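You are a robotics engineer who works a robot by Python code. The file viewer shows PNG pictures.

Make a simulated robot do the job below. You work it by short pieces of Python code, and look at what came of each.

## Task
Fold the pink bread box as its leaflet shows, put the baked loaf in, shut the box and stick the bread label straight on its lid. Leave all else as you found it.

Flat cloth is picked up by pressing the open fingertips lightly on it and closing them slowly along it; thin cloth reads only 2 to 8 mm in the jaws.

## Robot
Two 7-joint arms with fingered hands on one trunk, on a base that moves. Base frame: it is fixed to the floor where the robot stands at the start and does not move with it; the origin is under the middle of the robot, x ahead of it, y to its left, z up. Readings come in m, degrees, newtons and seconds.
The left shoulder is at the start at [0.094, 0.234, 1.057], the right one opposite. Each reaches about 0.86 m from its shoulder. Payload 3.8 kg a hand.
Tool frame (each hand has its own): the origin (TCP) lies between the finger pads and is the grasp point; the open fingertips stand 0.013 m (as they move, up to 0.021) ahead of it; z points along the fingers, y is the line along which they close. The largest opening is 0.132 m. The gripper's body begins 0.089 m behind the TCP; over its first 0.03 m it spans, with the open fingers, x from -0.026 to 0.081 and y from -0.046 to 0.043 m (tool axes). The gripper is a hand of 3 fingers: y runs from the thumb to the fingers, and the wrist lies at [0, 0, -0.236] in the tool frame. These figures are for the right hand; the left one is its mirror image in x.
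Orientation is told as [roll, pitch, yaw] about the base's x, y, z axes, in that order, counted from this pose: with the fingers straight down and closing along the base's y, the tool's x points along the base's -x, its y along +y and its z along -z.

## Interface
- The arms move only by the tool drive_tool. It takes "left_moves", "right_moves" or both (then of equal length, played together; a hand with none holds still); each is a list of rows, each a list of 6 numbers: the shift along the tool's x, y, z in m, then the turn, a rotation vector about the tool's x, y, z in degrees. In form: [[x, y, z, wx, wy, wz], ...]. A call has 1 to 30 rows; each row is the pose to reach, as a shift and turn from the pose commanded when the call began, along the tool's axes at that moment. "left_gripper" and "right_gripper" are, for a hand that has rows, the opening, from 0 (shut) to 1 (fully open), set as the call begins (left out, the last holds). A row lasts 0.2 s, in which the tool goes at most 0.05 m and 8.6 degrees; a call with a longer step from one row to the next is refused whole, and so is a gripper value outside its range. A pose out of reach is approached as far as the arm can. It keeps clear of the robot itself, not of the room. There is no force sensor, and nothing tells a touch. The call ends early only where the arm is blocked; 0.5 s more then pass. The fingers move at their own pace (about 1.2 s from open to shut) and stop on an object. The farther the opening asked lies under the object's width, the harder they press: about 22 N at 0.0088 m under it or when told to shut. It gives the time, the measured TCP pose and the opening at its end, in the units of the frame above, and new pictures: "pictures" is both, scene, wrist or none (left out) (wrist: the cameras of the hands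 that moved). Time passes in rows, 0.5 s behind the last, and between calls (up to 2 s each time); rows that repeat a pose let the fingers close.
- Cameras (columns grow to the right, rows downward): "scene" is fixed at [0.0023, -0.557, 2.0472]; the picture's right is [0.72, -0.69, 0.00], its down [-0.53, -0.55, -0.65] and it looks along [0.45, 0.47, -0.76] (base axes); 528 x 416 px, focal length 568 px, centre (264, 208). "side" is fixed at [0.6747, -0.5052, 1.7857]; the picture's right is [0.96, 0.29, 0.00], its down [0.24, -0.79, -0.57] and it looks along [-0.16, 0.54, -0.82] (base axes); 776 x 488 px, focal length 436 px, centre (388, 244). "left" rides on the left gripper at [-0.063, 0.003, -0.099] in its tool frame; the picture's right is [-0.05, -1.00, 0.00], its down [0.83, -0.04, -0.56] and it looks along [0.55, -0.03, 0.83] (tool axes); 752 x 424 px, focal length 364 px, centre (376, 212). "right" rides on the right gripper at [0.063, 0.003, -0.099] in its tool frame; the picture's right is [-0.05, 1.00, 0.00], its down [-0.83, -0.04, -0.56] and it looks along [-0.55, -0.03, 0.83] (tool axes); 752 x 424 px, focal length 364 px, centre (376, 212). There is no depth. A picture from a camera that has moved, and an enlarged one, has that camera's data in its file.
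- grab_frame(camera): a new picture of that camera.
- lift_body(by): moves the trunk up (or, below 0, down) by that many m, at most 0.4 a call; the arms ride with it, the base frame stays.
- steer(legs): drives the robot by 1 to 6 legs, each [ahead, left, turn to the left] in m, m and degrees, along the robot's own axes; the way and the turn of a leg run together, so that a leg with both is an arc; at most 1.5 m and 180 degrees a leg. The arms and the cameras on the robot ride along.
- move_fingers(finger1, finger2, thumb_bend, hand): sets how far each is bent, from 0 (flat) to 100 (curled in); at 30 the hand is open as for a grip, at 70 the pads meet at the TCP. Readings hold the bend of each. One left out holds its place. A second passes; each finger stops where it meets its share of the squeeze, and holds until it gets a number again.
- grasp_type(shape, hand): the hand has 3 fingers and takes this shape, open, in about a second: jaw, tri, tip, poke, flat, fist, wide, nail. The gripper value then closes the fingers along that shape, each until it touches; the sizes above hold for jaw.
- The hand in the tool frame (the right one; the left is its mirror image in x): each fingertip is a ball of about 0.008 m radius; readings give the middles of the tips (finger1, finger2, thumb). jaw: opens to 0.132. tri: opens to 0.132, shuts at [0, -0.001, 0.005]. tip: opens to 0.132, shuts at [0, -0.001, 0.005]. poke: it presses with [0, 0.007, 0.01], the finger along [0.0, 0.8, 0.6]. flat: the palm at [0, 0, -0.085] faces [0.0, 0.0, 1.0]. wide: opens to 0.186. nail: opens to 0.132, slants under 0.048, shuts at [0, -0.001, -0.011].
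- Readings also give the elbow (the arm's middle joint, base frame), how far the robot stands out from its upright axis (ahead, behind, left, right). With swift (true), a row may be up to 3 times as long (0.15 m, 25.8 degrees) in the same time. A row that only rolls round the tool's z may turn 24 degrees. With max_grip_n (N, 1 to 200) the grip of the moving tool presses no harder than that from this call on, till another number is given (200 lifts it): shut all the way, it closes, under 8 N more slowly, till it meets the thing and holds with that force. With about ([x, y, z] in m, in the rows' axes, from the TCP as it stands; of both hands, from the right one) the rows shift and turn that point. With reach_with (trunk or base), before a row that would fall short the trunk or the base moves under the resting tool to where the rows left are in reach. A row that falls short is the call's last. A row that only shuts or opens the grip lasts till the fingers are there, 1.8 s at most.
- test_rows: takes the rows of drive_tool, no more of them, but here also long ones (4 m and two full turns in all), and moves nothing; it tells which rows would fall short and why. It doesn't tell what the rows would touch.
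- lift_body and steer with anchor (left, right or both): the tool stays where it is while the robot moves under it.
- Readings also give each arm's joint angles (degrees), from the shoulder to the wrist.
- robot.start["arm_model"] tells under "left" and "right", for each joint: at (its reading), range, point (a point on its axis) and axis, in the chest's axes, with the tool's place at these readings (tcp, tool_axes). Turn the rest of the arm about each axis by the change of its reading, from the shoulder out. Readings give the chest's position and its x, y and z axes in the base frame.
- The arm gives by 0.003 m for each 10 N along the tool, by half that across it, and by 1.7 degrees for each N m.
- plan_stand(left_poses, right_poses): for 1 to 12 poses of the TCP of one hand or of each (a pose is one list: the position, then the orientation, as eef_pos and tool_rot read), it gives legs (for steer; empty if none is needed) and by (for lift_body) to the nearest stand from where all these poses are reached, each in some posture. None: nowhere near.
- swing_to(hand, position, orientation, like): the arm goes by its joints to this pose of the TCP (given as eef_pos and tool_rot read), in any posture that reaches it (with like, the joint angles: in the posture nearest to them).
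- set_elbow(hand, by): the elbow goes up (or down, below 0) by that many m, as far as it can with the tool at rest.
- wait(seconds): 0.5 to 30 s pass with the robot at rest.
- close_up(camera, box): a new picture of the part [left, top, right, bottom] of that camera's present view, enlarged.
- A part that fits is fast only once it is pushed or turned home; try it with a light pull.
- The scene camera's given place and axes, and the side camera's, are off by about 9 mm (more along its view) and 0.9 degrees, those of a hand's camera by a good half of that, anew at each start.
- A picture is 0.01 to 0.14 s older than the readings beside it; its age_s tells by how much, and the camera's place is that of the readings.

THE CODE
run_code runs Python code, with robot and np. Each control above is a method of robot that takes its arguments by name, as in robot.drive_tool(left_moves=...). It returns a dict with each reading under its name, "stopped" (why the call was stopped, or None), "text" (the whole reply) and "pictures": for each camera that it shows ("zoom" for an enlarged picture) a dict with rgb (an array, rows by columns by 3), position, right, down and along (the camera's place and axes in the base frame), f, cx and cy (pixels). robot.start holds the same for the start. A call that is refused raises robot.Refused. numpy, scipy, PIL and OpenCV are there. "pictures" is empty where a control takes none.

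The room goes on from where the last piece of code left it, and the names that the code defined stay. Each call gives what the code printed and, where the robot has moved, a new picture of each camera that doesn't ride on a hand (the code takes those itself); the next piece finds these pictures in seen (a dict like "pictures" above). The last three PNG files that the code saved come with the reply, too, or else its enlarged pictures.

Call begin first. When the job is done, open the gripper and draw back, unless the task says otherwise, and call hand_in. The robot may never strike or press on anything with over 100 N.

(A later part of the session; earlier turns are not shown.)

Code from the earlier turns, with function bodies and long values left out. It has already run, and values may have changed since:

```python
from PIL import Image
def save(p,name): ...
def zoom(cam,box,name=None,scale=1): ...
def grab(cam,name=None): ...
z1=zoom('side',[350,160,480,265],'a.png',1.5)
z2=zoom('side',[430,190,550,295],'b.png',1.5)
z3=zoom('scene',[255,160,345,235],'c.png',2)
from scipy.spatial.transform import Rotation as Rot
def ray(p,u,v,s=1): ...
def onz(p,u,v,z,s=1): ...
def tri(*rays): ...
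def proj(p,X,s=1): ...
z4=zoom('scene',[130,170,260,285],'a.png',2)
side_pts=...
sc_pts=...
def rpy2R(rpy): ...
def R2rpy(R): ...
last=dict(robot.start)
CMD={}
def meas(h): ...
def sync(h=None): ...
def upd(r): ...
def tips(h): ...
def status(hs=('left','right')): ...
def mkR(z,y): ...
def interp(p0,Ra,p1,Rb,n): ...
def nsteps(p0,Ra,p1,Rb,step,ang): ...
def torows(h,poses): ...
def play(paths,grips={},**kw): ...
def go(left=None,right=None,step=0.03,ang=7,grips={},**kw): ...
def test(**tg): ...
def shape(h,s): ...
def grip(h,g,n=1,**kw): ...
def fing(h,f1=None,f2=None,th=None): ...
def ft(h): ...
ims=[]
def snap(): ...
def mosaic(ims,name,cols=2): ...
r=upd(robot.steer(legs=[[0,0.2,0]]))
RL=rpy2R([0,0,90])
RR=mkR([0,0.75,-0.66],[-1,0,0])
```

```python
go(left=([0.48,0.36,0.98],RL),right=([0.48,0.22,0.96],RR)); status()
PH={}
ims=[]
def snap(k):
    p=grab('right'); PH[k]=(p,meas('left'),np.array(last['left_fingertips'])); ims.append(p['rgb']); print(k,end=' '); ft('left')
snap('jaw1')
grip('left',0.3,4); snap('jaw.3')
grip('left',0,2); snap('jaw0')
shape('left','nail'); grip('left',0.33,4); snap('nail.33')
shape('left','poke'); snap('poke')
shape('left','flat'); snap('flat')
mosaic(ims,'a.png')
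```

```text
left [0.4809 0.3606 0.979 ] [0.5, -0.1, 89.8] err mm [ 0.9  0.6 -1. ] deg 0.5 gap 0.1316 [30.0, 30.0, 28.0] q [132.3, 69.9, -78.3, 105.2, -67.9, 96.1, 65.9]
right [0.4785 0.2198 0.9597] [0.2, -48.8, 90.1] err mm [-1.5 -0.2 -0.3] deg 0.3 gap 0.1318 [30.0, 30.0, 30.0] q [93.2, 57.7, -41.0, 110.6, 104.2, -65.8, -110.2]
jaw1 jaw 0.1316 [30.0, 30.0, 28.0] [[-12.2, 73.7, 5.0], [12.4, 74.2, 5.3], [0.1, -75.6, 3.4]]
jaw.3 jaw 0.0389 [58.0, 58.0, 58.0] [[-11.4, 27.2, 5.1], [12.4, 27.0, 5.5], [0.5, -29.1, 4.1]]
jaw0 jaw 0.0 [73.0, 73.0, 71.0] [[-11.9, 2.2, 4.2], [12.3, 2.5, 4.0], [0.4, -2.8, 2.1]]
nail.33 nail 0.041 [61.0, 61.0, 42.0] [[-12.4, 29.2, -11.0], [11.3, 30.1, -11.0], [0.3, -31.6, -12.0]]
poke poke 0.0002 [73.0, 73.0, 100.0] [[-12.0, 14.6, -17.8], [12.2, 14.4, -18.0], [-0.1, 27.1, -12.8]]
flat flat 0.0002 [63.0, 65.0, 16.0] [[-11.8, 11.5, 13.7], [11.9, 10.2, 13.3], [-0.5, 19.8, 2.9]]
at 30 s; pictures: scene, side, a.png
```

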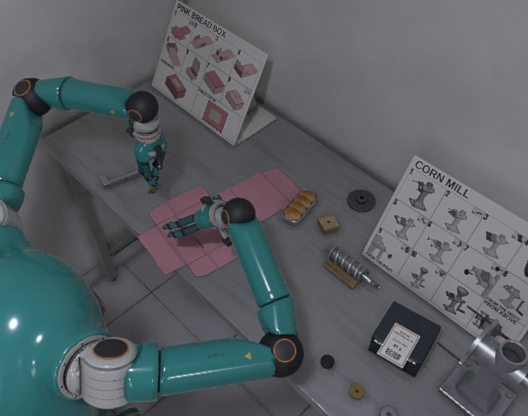

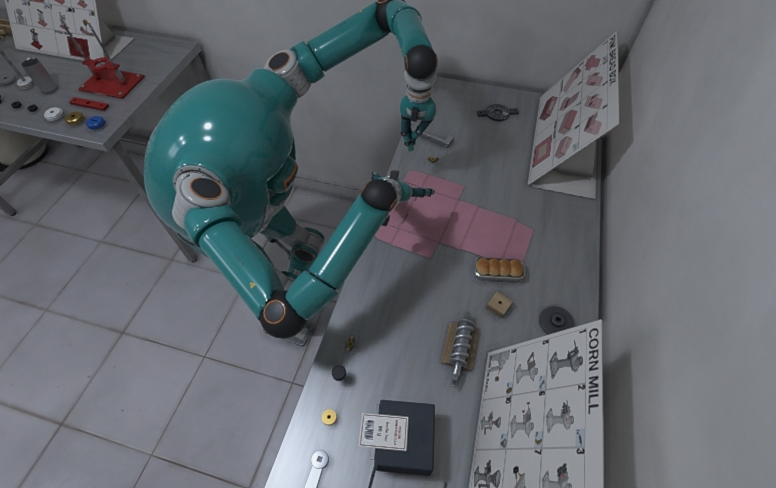

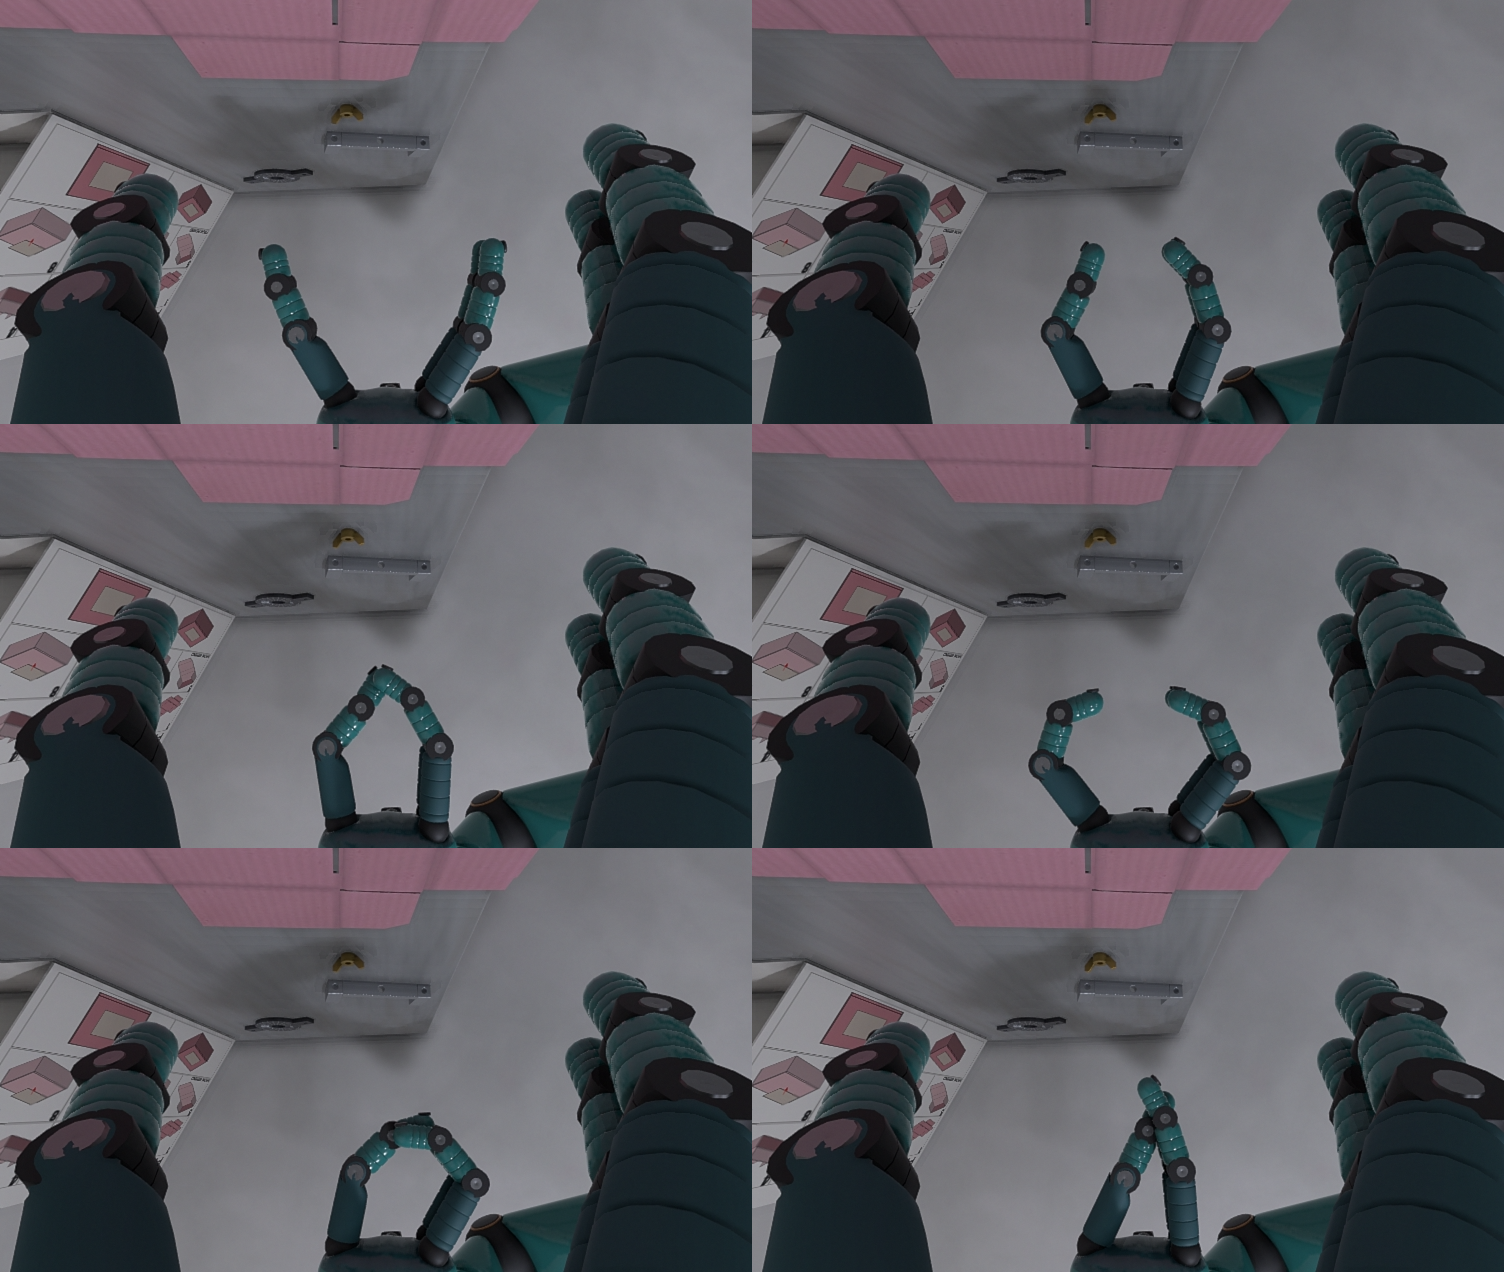

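```python
shape('left','nail'); grip('left',0.33,4); ft('left')
zn=zoom('right',[270,230,510,365],'a.png',1.5)
pL,RLm=meas('left')
def toolpt(p,u,v,x,s=1,h='left',pose=None):
    P,R=pose or meas(h); o,d=ray(p,u,v,s); o=R.T@(o-P); d=R.T@d
    return (o+d*(x-o[0])/d[0])*1000
print(proj(zn,tips('left'),1.5))
shape('left','jaw'); grip('left',0.05,5); ft('left')
zj=zoom('right',[270,230,510,365],'b.png',1.5)
print(proj(zj,tips('left'),1.5))
for k,pts in {'jaw1':[(276,257,0),(277,287,0),(296,333,0),(338,392,0),(491,252,.012),(493,284,.012),(478,338,.012),(433,403,.012)],
 'jaw.3':[(340,255,0),(328,285,0),(303,331,0),(338,395,0),(423,253,.012),(448,275,.012),(464,330,.012),(433,403,.012)],
 'nail.33':[(339,278,0),(307,290,0),(291,341,0),(338,392,0),(426,277,.012),(461,290,.012),(484,341,.012),(433,403,.012)]}.items():
    print(k,[np.round(toolpt(PH[k][0],u,v,x)[1:],1).tolist() for u,v,x in pts])
```

```text
nail 0.0425 [61.0, 61.0, 43.0] [[-12.3, 29.2, -10.8], [12.2, 30.8, -10.8], [0.3, -31.3, -10.5]]
[[720.367  226.5088]
 [749.229  234.0305]
 [320.8389 242.7869]]
jaw 0.0048 [68.0, 68.0, 69.0] [[-12.4, 11.1, 5.0], [11.3, 10.7, 4.5], [-0.2, -11.9, 3.8]]
[[598.4328 128.4149]
 [600.7525 130.1671]
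 [447.591  141.2224]]
jaw1 [[-73.0, 7.7], [-72.3, -13.0], [-59.3, -44.4], [-31.4, -83.3], [73.8, 5.5], [73.5, -15.4], [61.2, -49.1], [30.1, -87.6]]
jaw.3 [[-29.6, 7.8], [-38.5, -12.7], [-56.3, -43.2], [-33.1, -85.5], [27.6, 6.9], [43.4, -8.2], [51.5, -43.7], [28.9, -87.8]]
nail.33 [[-30.8, -8.1], [-53.4, -15.6], [-64.8, -49.6], [-33.2, -83.6], [28.7, -9.0], [51.1, -18.2], [63.7, -51.0], [28.8, -87.8]]
at 38 s; pictures: scene, side, a.png, b.png
```

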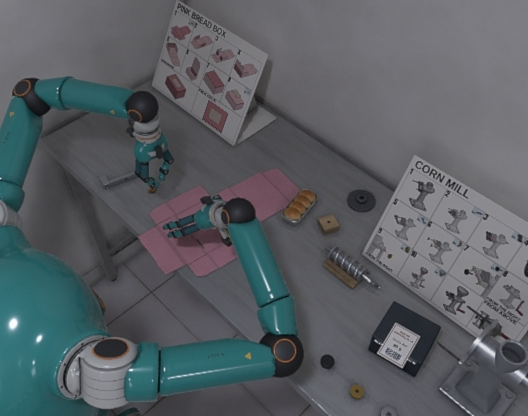

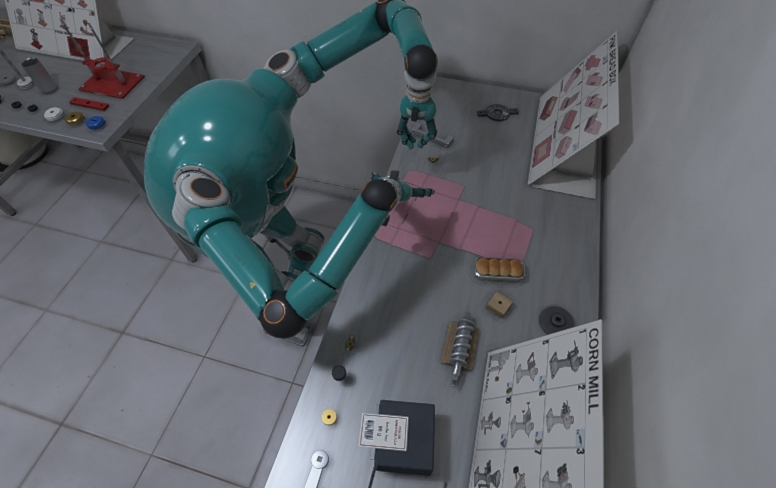

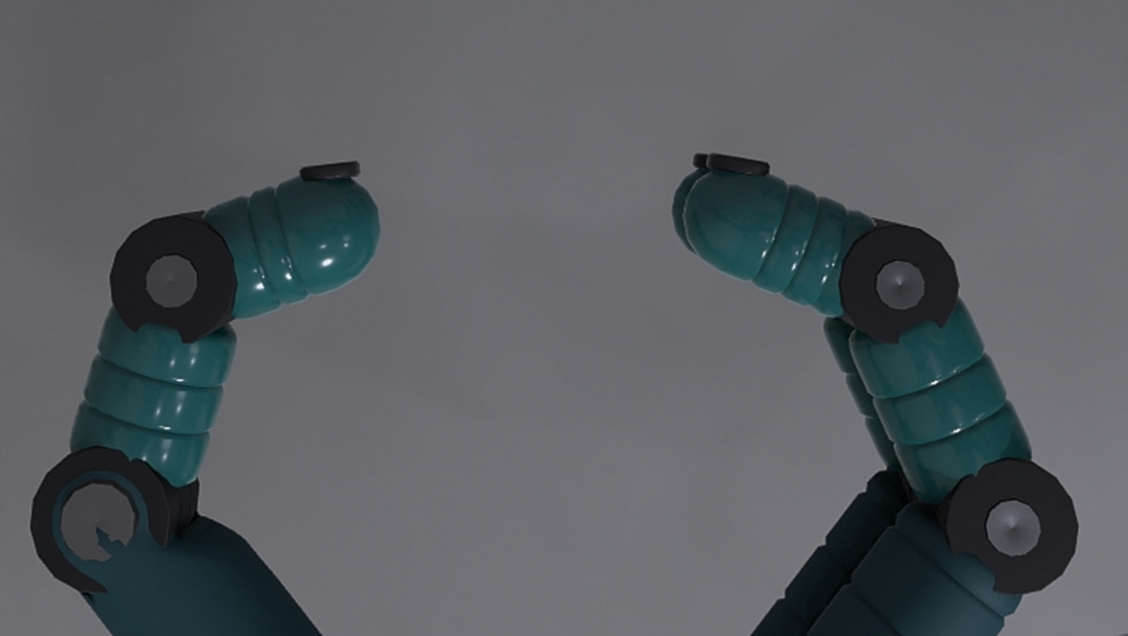

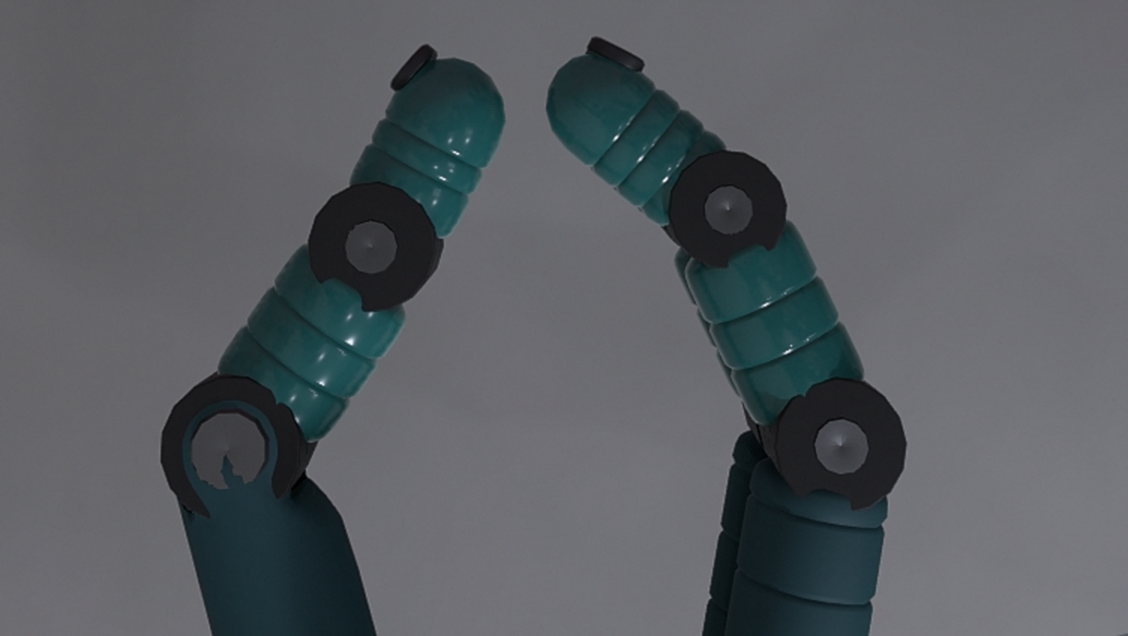

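```python
shape('left','jaw')
VIEWS=[]
def view(cam):
    p=grab(cam); p=dict(p); p['cam']=cam; 
    if cam in('left','right'): p['tool']=meas(cam)
    VIEWS.append(p); return p
go(left=([0.45,0.5,1.0],None))
ims=[]
go(right=([0.52,0.22,0.95],rpy2R([0,-20,90]))); ims.append(view('right')['rgb']); status(['right'])
go(right=([0.52,0.24,0.97],rpy2R([0,0,45]))); ims.append(view('right')['rgb']); status(['right'])
go(right=([0.48,0.26,0.96],rpy2R([0,10,0]))); ims.append(view('right')['rgb']); status(['right'])
go(right=([0.60,0.24,0.95],rpy2R([0,0,-10]))); ims.append(view('right')['rgb']); status(['right'])
mosaic(ims,'a.png')
```

```text
right [0.5201 0.2192 0.9508] [0.1, -20.1, 90.0] err mm [ 0.1 -0.8  0.8] deg 0.1 gap 0.1318 [30.0, 30.0, 30.0] q [113.7, 45.8, -54.8, 91.9, 98.6, -89.8, -107.2]
right [0.5198 0.2394 0.9702] [0.2, 0.0, 45.0] err mm [-0.2 -0.6  0.2] deg 0.2 gap 0.1318 [30.0, 30.0, 30.0] q [127.3, 32.7, -65.1, 76.2, 98.1, -104.1, -61.7]
right [0.4803 0.2602 0.9608] [-0.1, 10.0, 0.1] err mm [0.3 0.2 0.8] deg 0.2 gap 0.1318 [30.0, 30.0, 30.0] q [131.3, 30.5, -72.5, 72.9, 111.7, -101.8, -15.7]
right [0.6003 0.2379 0.9496] [0.1, 0.2, -10.1] err mm [ 0.3 -2.1 -0.4] deg 0.2 gap 0.1318 [30.0, 30.0, 30.0] q [131.6, 25.0, -75.5, 49.3, 99.6, -99.2, -26.2]
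at 47 s; pictures: scene, side, a.png
```

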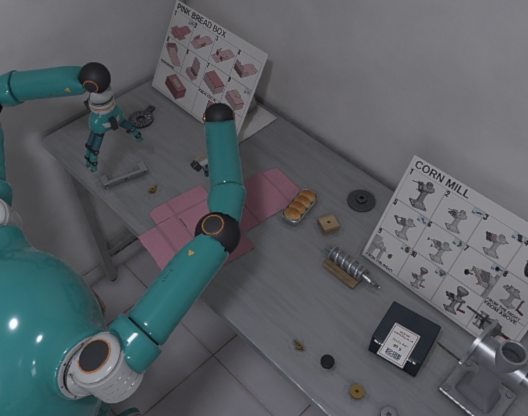

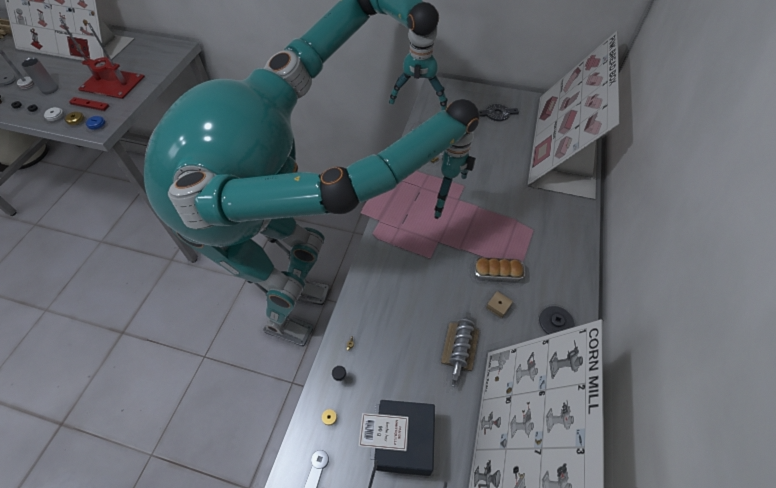

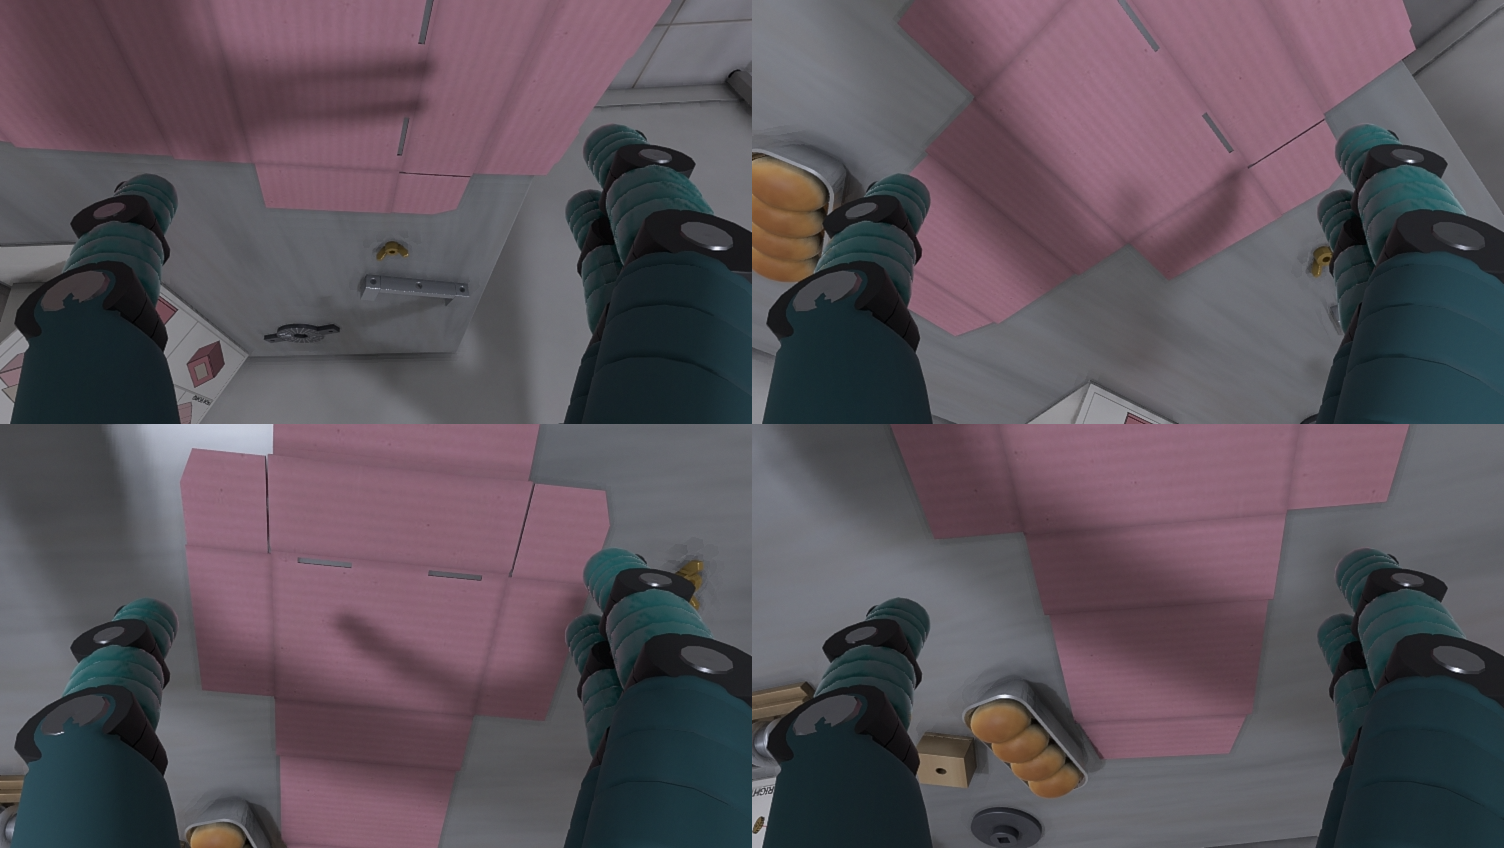

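```python
go(right=([0.45,0.02,0.98],rpy2R([0,0,45])))
ims=[]
go(left=([0.52,0.28,0.96],rpy2R([0,-15,90]))); ims.append(view('left')['rgb']); status(['left'])
go(left=([0.52,0.27,0.97],rpy2R([0,0,130]))); ims.append(view('left')['rgb']); status(['left'])
go(left=([0.49,0.27,0.96],rpy2R([0,-10,170]))); ims.append(view('left')['rgb']); status(['left'])
go(left=([0.56,0.26,0.96],rpy2R([0,0,30]))); ims.append(view('left')['rgb']); status(['left'])
mosaic(ims,'a.png')
```

```text
left [0.5188 0.2786 0.9581] [0.3, -15.2, 90.3] err mm [-1.2 -1.4 -1.9] deg 0.5 gap 0.1308 [30.0, 30.0, 31.0] q [138.1, 44.7, -87.5, 85.4, -72.7, 103.1, 69.0]
left [0.5194 0.2713 0.9693] [0.0, -0.1, 130.1] err mm [-0.6  1.3 -0.7] deg 0.1 gap 0.1308 [30.0, 30.0, 31.0] q [136.9, 53.2, -85.7, 90.6, -67.6, 91.3, 106.8]
left [0.4887 0.2707 0.9586] [0.1, -10.0, 169.9] err mm [-1.3  0.7 -1.4] deg 0.1 gap 0.1308 [30.0, 30.0, 31.0] q [138.2, 51.3, -90.1, 88.3, -58.4, 93.6, 144.9]
left [0.5591 0.2605 0.9587] [0.2, -0.2, 30.0] err mm [-0.9  0.5 -1.3] deg 0.3 gap 0.1308 [30.0, 30.0, 31.0] q [130.2, 47.0, -76.6, 79.4, -75.5, 97.8, 2.5]
at 59 s; pictures: scene, side, a.png
```

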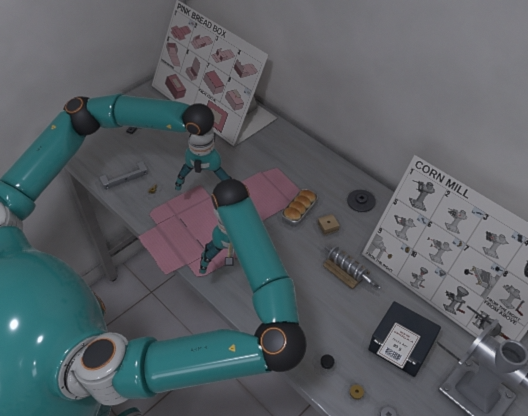

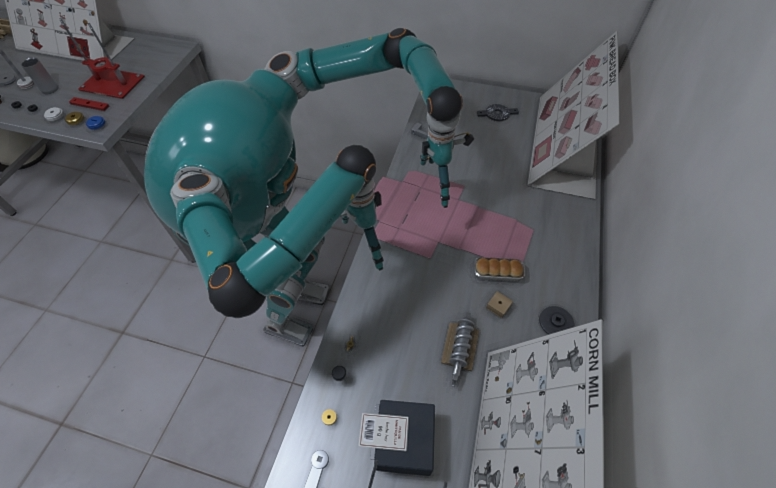

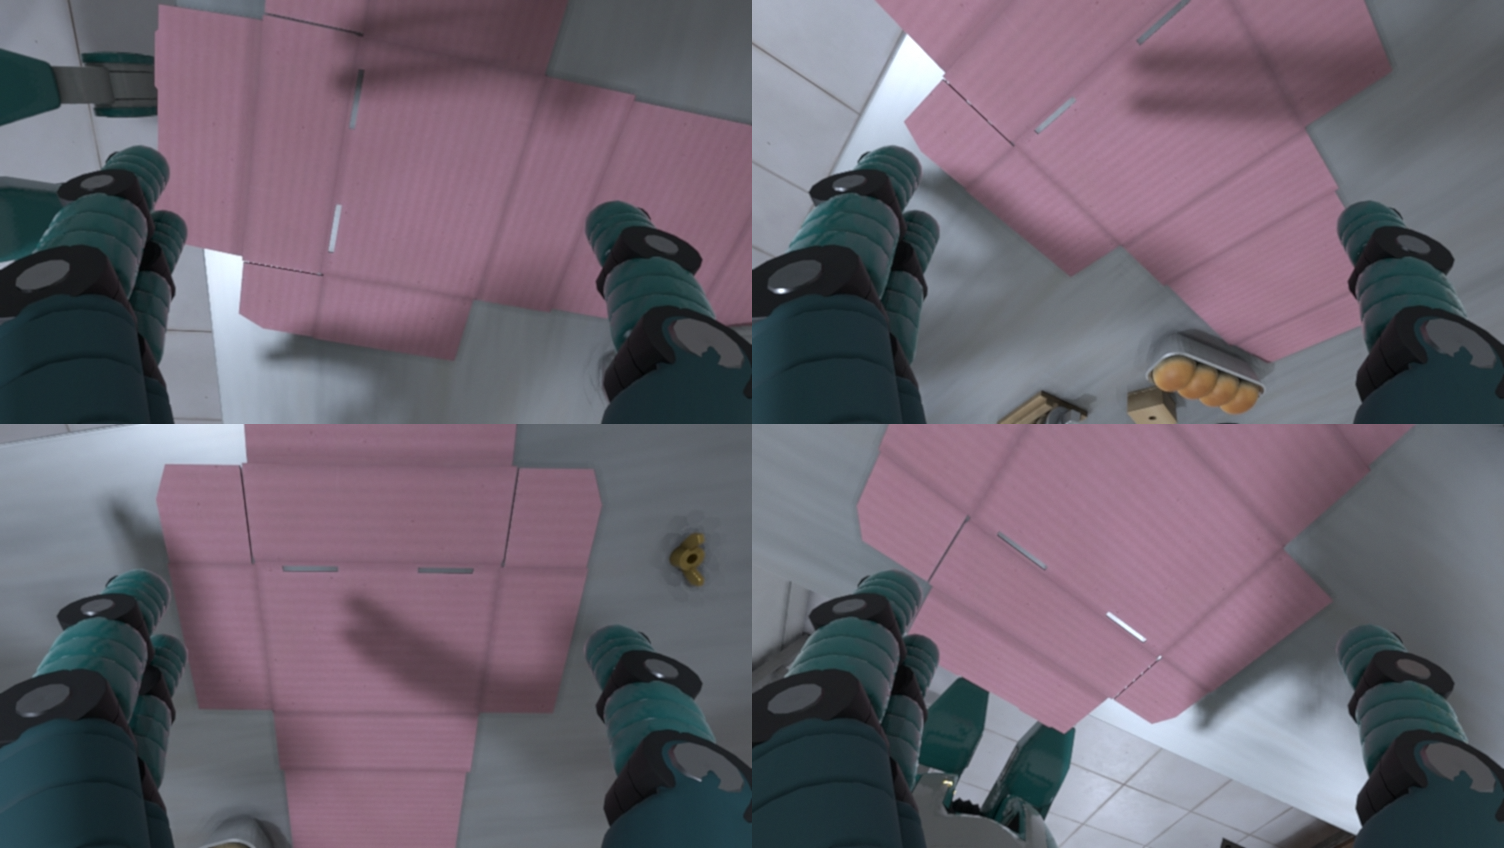

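```python
from scipy.optimize import least_squares
import cv2
obs=[
{'sideL_B':(266,207),'base_BL':(255,163),'earL1':(458,209),'earL2':(434,215),'roll_L':(546,175)},
{'sideR_B':(897,21),'base_BR':(972,97),'base_BL':(1127,245),'sideL_B':(1171,279),'tuck_L':(957,336),'lid_L':(1001,322),'roll_L':(1415,48)},
{'earR1':(192,449),'earR2':(181,482),'sideR_B':(201,689),'base_BR':(274,697),'base_BL':(474,716),'sideL_B':(544,720),'earL1':(605,491),'earL2':(610,525)},
{'sideR_B':(935,539),'base_BR':(1025,532),'base_BL':(1286,510),'sideL_B':(1388,501),'tuck_L':(1231,753),'tuck_R':(1104,759),'lid_L':(1253,711),'back_R':(1044,614),'back_L':(1273,598)},
{'roll_L':(160,5),'base_BL':(547,76),'back_L':(635,94),'base_BR':(473,300),'sideR_B':(454,360),'earR1':(239,314),'earR2':(265,329)},
{'sideL_B':(1391,66),'base_BL':(1306,128),'base_BR':(1121,246),'sideR_B':(1072,276),'earR1':(904,122),'tuck_R':(1272,361),'back_L':(1337,189)},
{'earR1':(164,464),'earR2':(157,499),'sideR_B':(198,709),'sideL_B':(555,712),'earL1':(594,469),'earL2':(601,503),'base_BR':(273,711),'base_BL':(479,712)},
{'earL2':(858,501),'earL1':(863,539),'sideR_B':(1331,600),'base_BR':(1283,548),'earR1':(1152,723),'earR2':(1177,718),'roll_R':(1065,732)}]
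OBS=[]
for i,o in enumerate(obs):
    off=np.array([752*(i%2),424*((i%4)//2)])
    for k,v in o.items(): OBS.append((VIEWS[i],k,np.array(v,float)-off+0.5))
z1['cam']=z2['cam']='side'; z3['cam']=z4['cam']='scene'
names={'roll':(-118,76),'ear1':(-58,127),'ear2':(-39,137),'side_B':(113,138),'base_B':(114,81),'back':(174,80),'lid':(285,77),'tuck':(336,62)}
def key(k):
    s=1 if 'L' in k else -1
    return k.replace('_BL','_B').replace('_BR','_B').replace('_L','').replace('_R','').replace('L','').replace('R',''),s
for k,v in side_pts.items():
    if key(k)[0] in names: OBS.append((z1,k,np.array(v)/1.5))
for k,v in {'lid_L':(769,209),'tuck_L':(886,280)}.items(): OBS.append((z2,k,np.array(v)/1.5))
for k,v in sc_pts.items():
    if key(k)[0] in names: OBS.append((z4,k,np.array(v)/2))
for k,v in {'lid_L':(90,133),'tuck_L':(277,87),'back_R':(93,700)}.items(): OBS.append((z3,k,np.array(v)/2))
cams=['left','right','side','scene']
CAL={c:np.zeros(6) for c in cams}
def corr(p,cal=None):
    c=(cal or CAL)[p['cam']]; A=np.stack([p['right'],p['down'],p['along']],1)
    A2=A@Rot.from_rotvec(c[3:]).as_matrix(); q=dict(p)
    q['position']=np.array(p['position'])+A@c[:3]; q['right'],q['down'],q['along']=A2.T; return q
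nk=list(names)
def unpack(x):
    cal={c:x[6*i:6*i+6] for i,c in enumerate(cams)}; pose=x[24:28]; sh={k:x[28+2*i:30+2*i] for i,k in enumerate(nk)}
    return cal,pose,sh
def res(x):
    cal,pose,sh=unpack(x); c,s=np.cos(pose[3]),np.sin(pose[3]); out=[]
    for p,k,uv in OBS:
        kk,sg=key(k); X,Y=sh[kk]/1000; Y*=sg
        P=np.array([pose[0]+c*X-s*Y,pose[1]+s*X+c*Y,pose[2]])
        out+=list((proj(corr(p,cal),P)-uv)/1.0)
    for cn in cams:
        f=0.55 if cn in('left','right') else 1
        out+=list(cal[cn][:3]/(0.006*f))+list(cal[cn][3:]/(0.009*f))
    out.append((sh['base_B'][0]-114)*10)
    return np.array(out)
x0=np.r_[np.zeros(24),0.51,0.262,0.83,np.radians(-7.5),np.array([names[k] for k in nk],float).ravel()]
sol=least_squares(res,x0,x_scale='jac',loss='soft_l1'); cal,pose,sh=unpack(sol.x)
print(np.sqrt(np.mean(sol.fun**2)),np.abs(sol.fun).max()); print(pose,np.degrees(pose[3])); print(sh)
for c in cams: print(c,cal[c][:3]*1000,np.degrees(cal[c][3:]))
cov=np.linalg.inv(sol.jac.T@sol.jac); print(np.sqrt(np.diag(cov))[:28]*1000)
```

```text
1.1822421342944636 4.60125567420198
[ 0.4958  0.2673  0.8201 -0.1301] -7.456637308289011
{'roll': array([-123.4027,   75.8685]), 'ear1': array([-61.5224, 128.0944]), 'ear2': array([-41.8839, 137.9897]), 'side_B': array([112.7694, 139.9679]), 'base_B': array([114.    ,  81.8699]), 'back': array([174.0146,  81.1316]), 'lid': array([286.1578,  77.5455]), 'tuck': array([337.5503,  61.3995])}
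left [-3.1885 -7.0853  4.5396] [ 0.2554 -0.3571 -0.3613]
right [0.952  0.506  0.9106] [-0.1598 -0.2786 -0.8799]
side [-4.4338  0.9593 -2.6189] [ 0.1479 -0.578   0.1783]
scene [-0.9288  0.749  -8.4507] [-0.3078 -0.531  -0.1442]
[1.3971 1.1591 1.0026 3.4602 4.328  2.5605 1.2678 1.0604 1.0133 3.1516 3.7832 2.6477 4.3433 3.6581 3.6111 2.8495 3.4794 2.3494 4.76   4.6786 4.9502
 2.8336 2.9423 2.7464 0.4026 0.2366 1.3665 2.3984]
at 59 s; pictures: none, as the robot has not moved
```

```python
CAL.update({c:cal[c].copy() for c in cams})
def gp(cam):
    p=dict(grab(cam)); p['cam']=cam; return corr(p)
def gz(cam,box):
    p=dict(zoom(cam,box)); p['cam']=cam; return corr(p)
def draw_tips(im,p,h,s=1,col=(255,255,0)):
    for t in tips(h):
        d=(t-p['position'])@p['along']
        if d>0.01:
            u=proj(p,t,s); cv2.circle(im,(int(u[0]*16),int(u[1]*16)),int(0.008*p['f']*s/d*16),col,1,cv2.LINE_AA,4)
ims=[]
for cam in ['left','right']:
    p=gp(cam); im=np.ascontiguousarray(p['rgb']).copy(); draw_tips(im,p,cam); ims.append(im)
p=gz('side',[400,100,500,220]); im=np.ascontiguousarray(p['rgb']).copy(); draw_tips(im,p,'left'); ims.append(im)
p=gz('scene',[160,150,240,230]); im=np.ascontiguousarray(p['rgb']).copy(); draw_tips(im,p,'left'); ims.append(im)
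mosaic(ims,'a.png')
for (p,k,uv),r_ in zip(OBS,sol.fun[:2*len(OBS)].reshape(-1,2)):
    if np.abs(r_).max()>2.2: print(p['cam'],k,uv,r_)
```

```text
right earL1 [458.5 209.5] [-2.2647 -0.2016]
right sideR_B [145.5  21.5] [2.791 2.633]
right base_BR [220.5  97.5] [4.1937 1.2891]
right base_BL [375.5 245.5] [ 2.8499 -1.5236]
right base_BL [534.5  86.5] [2.3056 0.0033]
right tuck_R [352.5 335.5] [-2.9228 -0.9216]
left sideL_B [639.5  66.5] [0.1768 3.9497]
left sideR_B [320.5 276.5] [-2.3136  1.0797]
left tuck_R [520.5 361.5] [-4.3364  1.5869]
left earL2 [106.5  77.5] [-1.0763  4.6013]
left sideR_B [579.5 176.5] [ 2.7631 -0.7259]
left base_BR [531.5 124.5] [ 1.8686 -2.3969]
side earL2 [390.      50.6667] [2.2392 0.5955]
at 59 s; pictures: a.png
```

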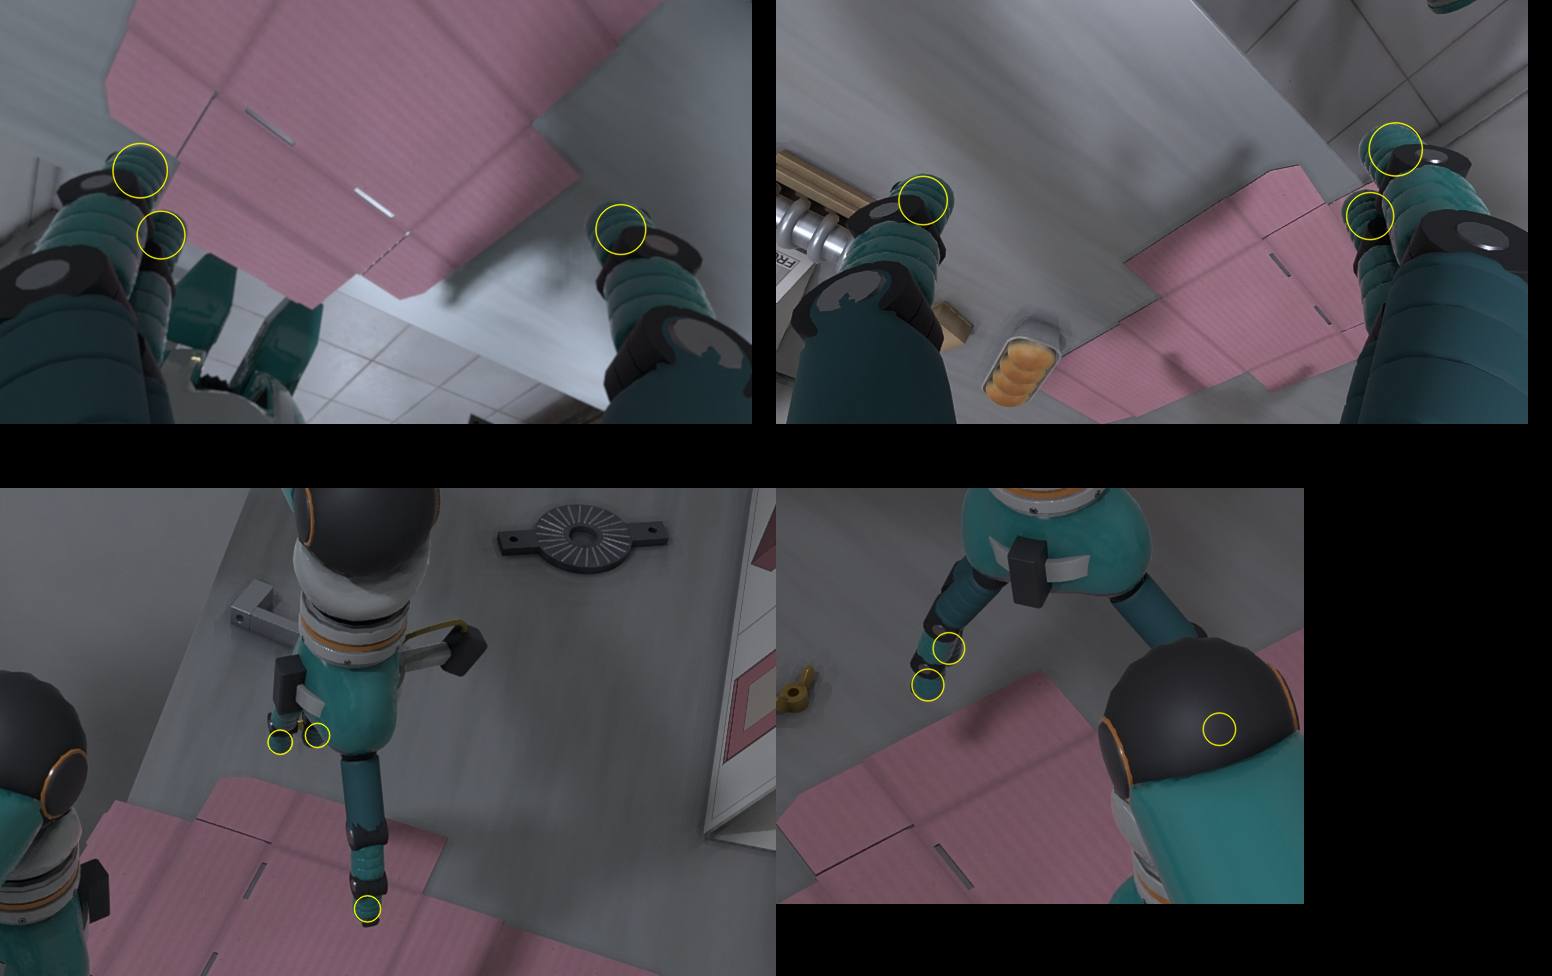

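```python
BOX={'x':pose[0],'y':pose[1],'z':0.8185,'yaw':np.degrees(pose[3])}
def RB(): return Rot.from_euler('z',BOX['yaw'],degrees=True).as_matrix()
def W(X,Y,Z_=0): return np.array([BOX['x'],BOX['y'],BOX['z']])+RB()@np.array([X,Y,Z_])/1000
def toB(P): return (np.asarray(P)-np.array([BOX['x'],BOX['y'],BOX['z']]))@RB()*1000
def RW(z,y): return RB()@mkR(z,y)
RH=RW([0,0,-1],[-1,0,0])
go(left=(W(57,45,50),RH),grips={'left':0.45}); status(['left']); ft('left')
for zz in [30,24,21,19,17,15,13,11]:
    go(left=(W(57,45,zz),None)); print(zz,toB(meas('left')[0]),np.round(toB(tips('left'))[:,2],1),last['left_finger_gap'],last['left_bend'])
    if toB(tips('left'))[:,2].mean()-(zz-4.7)>2: break
```

```text
left [0.5564 0.3056 0.8672] [0.1, -0.1, 82.9] err mm [-1.8  1.  -1.3] deg 0.4 gap 0.0553 [54.0, 54.0, 53.0] q [121.9, 53.8, -82.6, 89.1, -79.5, 86.7, 54.5]
jaw 0.0553 [54.0, 54.0, 53.0] [[-12.6, 35.4, 4.7], [11.6, 33.5, 5.6], [-0.2, -37.4, 3.9]]
30 [57.1862 46.1664 29.    ] [23.9 23.9 25.8] 0.0587 [52.0, 53.0, 52.0]
24 [56.7553 45.6058 22.5   ] [17.4 17.4 19.3] 0.0587 [52.0, 53.0, 52.0]
21 [56.001  45.2045 20.3   ] [15.2 15.2 17.1] 0.0587 [52.0, 53.0, 52.0]
19 [55.5441 44.8421 18.1   ] [13.  13.  14.9] 0.0587 [52.0, 53.0, 52.0]
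17 [55.066  43.8719 17.8   ] [12.7 12.7 14.6] 0.0588 [52.0, 53.0, 52.0]
15 [55.3635 43.9108 17.9   ] [12.8 12.8 14.7] 0.059 [52.0, 52.0, 52.0]
at 64 s; pictures: scene, side
```

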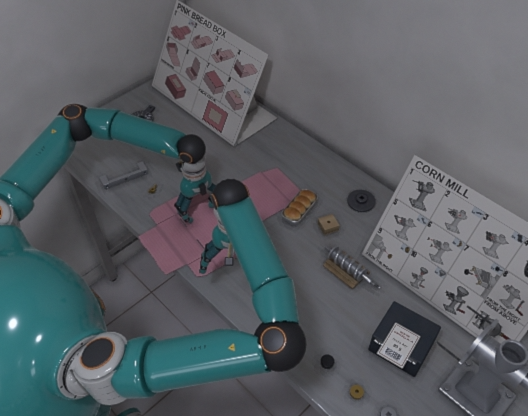

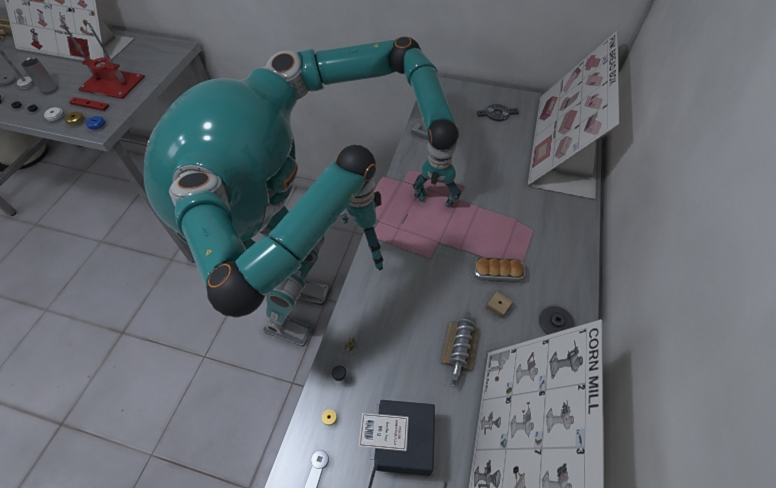

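```python
BOX['z']=0.8205
shape('right','nail'); grip('right',0.33,4); ft('right')
def tippose(h,i,P,R):
    t=np.array(last[h+'_fingertips'])[i] if isinstance(i,int) else np.array(i)
    return (np.array(P)-R@t,R)
a=np.radians(6); RN=RW([0,np.sin(a),-np.cos(a)],[0,1,0])
TH=np.array([0,-0.0313,-0.0115])
go(right=tippose('right',TH,W(56,-153,60),RN)); status()
go(right=tippose('right',TH,W(56,-153,16),RN))
for zz in [13,11,10,9,8]:
    go(right=tippose('right',TH,W(56,-153,zz),RN)); print(zz,toB(meas('right')[0]+meas('right')[1]@TH),np.round(toB(tips('right'))[:,2],1),last['right_finger_gap'],last['right_bend'])
    if toB(meas('right')[0]+meas('right')[1]@TH)[2]-zz>1.2: break
p=gp('right'); save(p,'a.png'); p=gz('left',[250,150,500,330]); save(p,'b.png'); p=gz('side',[370,200,470,290]); save(p,'c.png')
```

```text
nail 0.0405 [61.0, 61.0, 42.0] [[11.4, 28.7, -11.3], [-12.3, 28.8, -11.0], [0.8, -31.6, -12.1]]
left [0.5561 0.3037 0.8364] [0.4, 0.0, 82.5] err mm [-2.1 -0.9  2.9] deg 0.4 gap 0.0591 [52.0, 52.0, 52.0] q [117.9, 52.4, -84.0, 88.6, -82.0, 83.3, 54.2]
right [0.5337 0.1385 0.8705] [6.2, 0.1, -7.6] err mm [-2.  -1.9 -1.8] deg 0.3 gap 0.0406 [61.0, 61.0, 42.0] q [115.0, 52.4, -73.2, 94.2, 97.0, -85.6, -15.0]
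13 [  56.2011 -154.5408   11.9524] [18.2 17.9 12.5] 0.0406 [61.0, 61.0, 42.0]
11 [  56.8126 -153.0488   10.4524] [16.7 16.4 11. ] 0.0406 [61.0, 61.0, 42.0]
10 [  54.9806 -153.692     9.0524] [15.3 15.   9.6] 0.0406 [61.0, 61.0, 42.0]
9 [  55.7962 -155.2998    9.2524] [15.5 15.2  9.8] 0.0406 [61.0, 61.0, 42.0]
8 [  55.7998 -153.7865    7.8524] [14.1 13.8  8.4] 0.0406 [61.0, 61.0, 42.0]
at 74 s; pictures: scene, side, a.png, b.png, c.png
```

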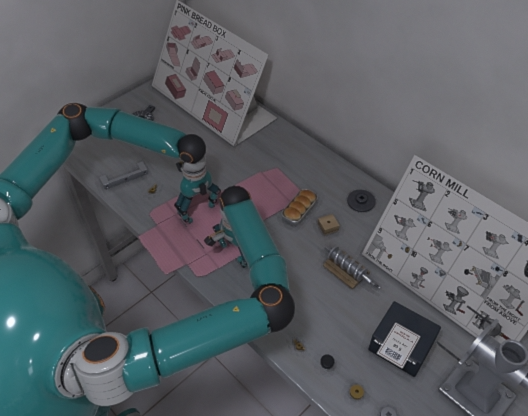

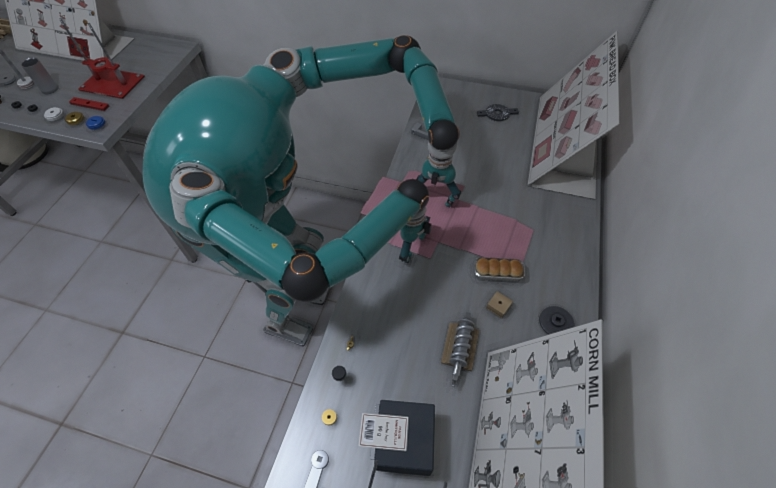

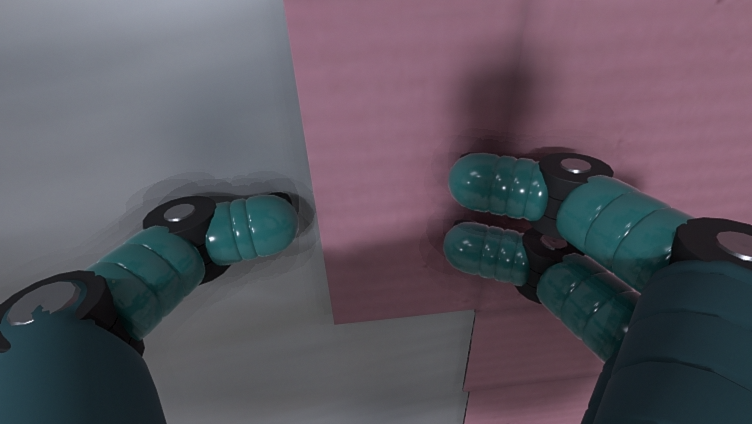

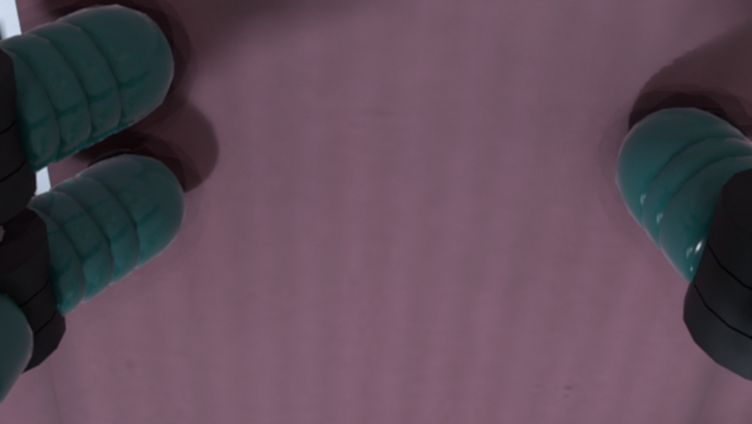

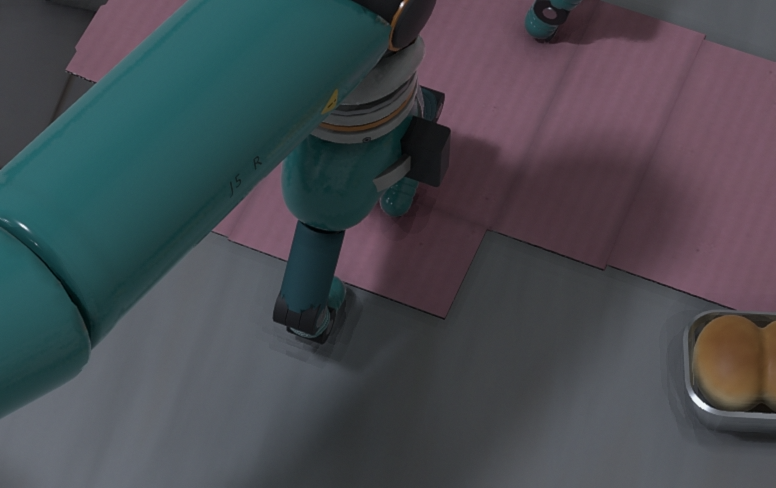

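```python
def tp(h,t): P,R=meas(h); return toB(P+R@t)
for zz in [7,6.2]:
    go(right=tippose('right',TH,W(56,-153,zz),RN)); print(zz,tp('right',TH),np.round(toB(tips('right'))[:,2],1),last['right_finger_gap'],last['right_bend'])
ims=[]
for yy in [-149,-146,-143,-140]:
    go(right=tippose('right',TH,W(56,yy,6.5),RN)); print(yy,tp('right',TH),np.round(toB(tips('right'))[2],1),last['right_finger_gap'],last['right_bend'])
    ims.append(gz('right',[220,160,400,290])['rgb'])
mosaic(ims,'a.png'); status()
```

```text
7 [  55.5875 -153.8124    7.5523] [13.8 13.6  7.9] 0.0406 [61.0, 61.0, 42.0]
6.2 [  54.9229 -152.5742    6.5088] [12.7 12.4  8.3] 0.0429 [61.0, 61.0, 42.0]
-149 [  53.6106 -149.9004    7.4652] [  53.5 -149.7    8.3] 0.0431 [61.0, 61.0, 42.0]
-146 [  55.2965 -147.2612    8.4653] [  55.2 -147.     9.3] 0.0431 [61.0, 61.0, 42.0]
-143 [  55.6305 -145.285     9.5217] [  56.  -145.7    8.8] 0.0432 [61.0, 61.0, 42.0]
-140 [  55.3115 -143.5846    9.1781] [  55.  -145.4    8.2] 0.0462 [61.0, 61.0, 42.0]
left [0.5556 0.3055 0.8362] [0.5, -0.2, 82.5] err mm [-2.6  0.9  2.7] deg 0.5 gap 0.06 [52.0, 52.0, 51.0] q [117.8, 52.4, -84.0, 88.7, -82.0, 83.4, 54.3]
right [0.5364 0.1498 0.8214] [5.8, 0.0, -7.8] err mm [-1.  -3.5  2.6] deg 0.4 gap 0.0462 [61.0, 61.0, 42.0] q [110.7, 48.8, -74.9, 92.8, 92.0, -82.2, -14.2]
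at 78 s; pictures: scene, side, a.png
```

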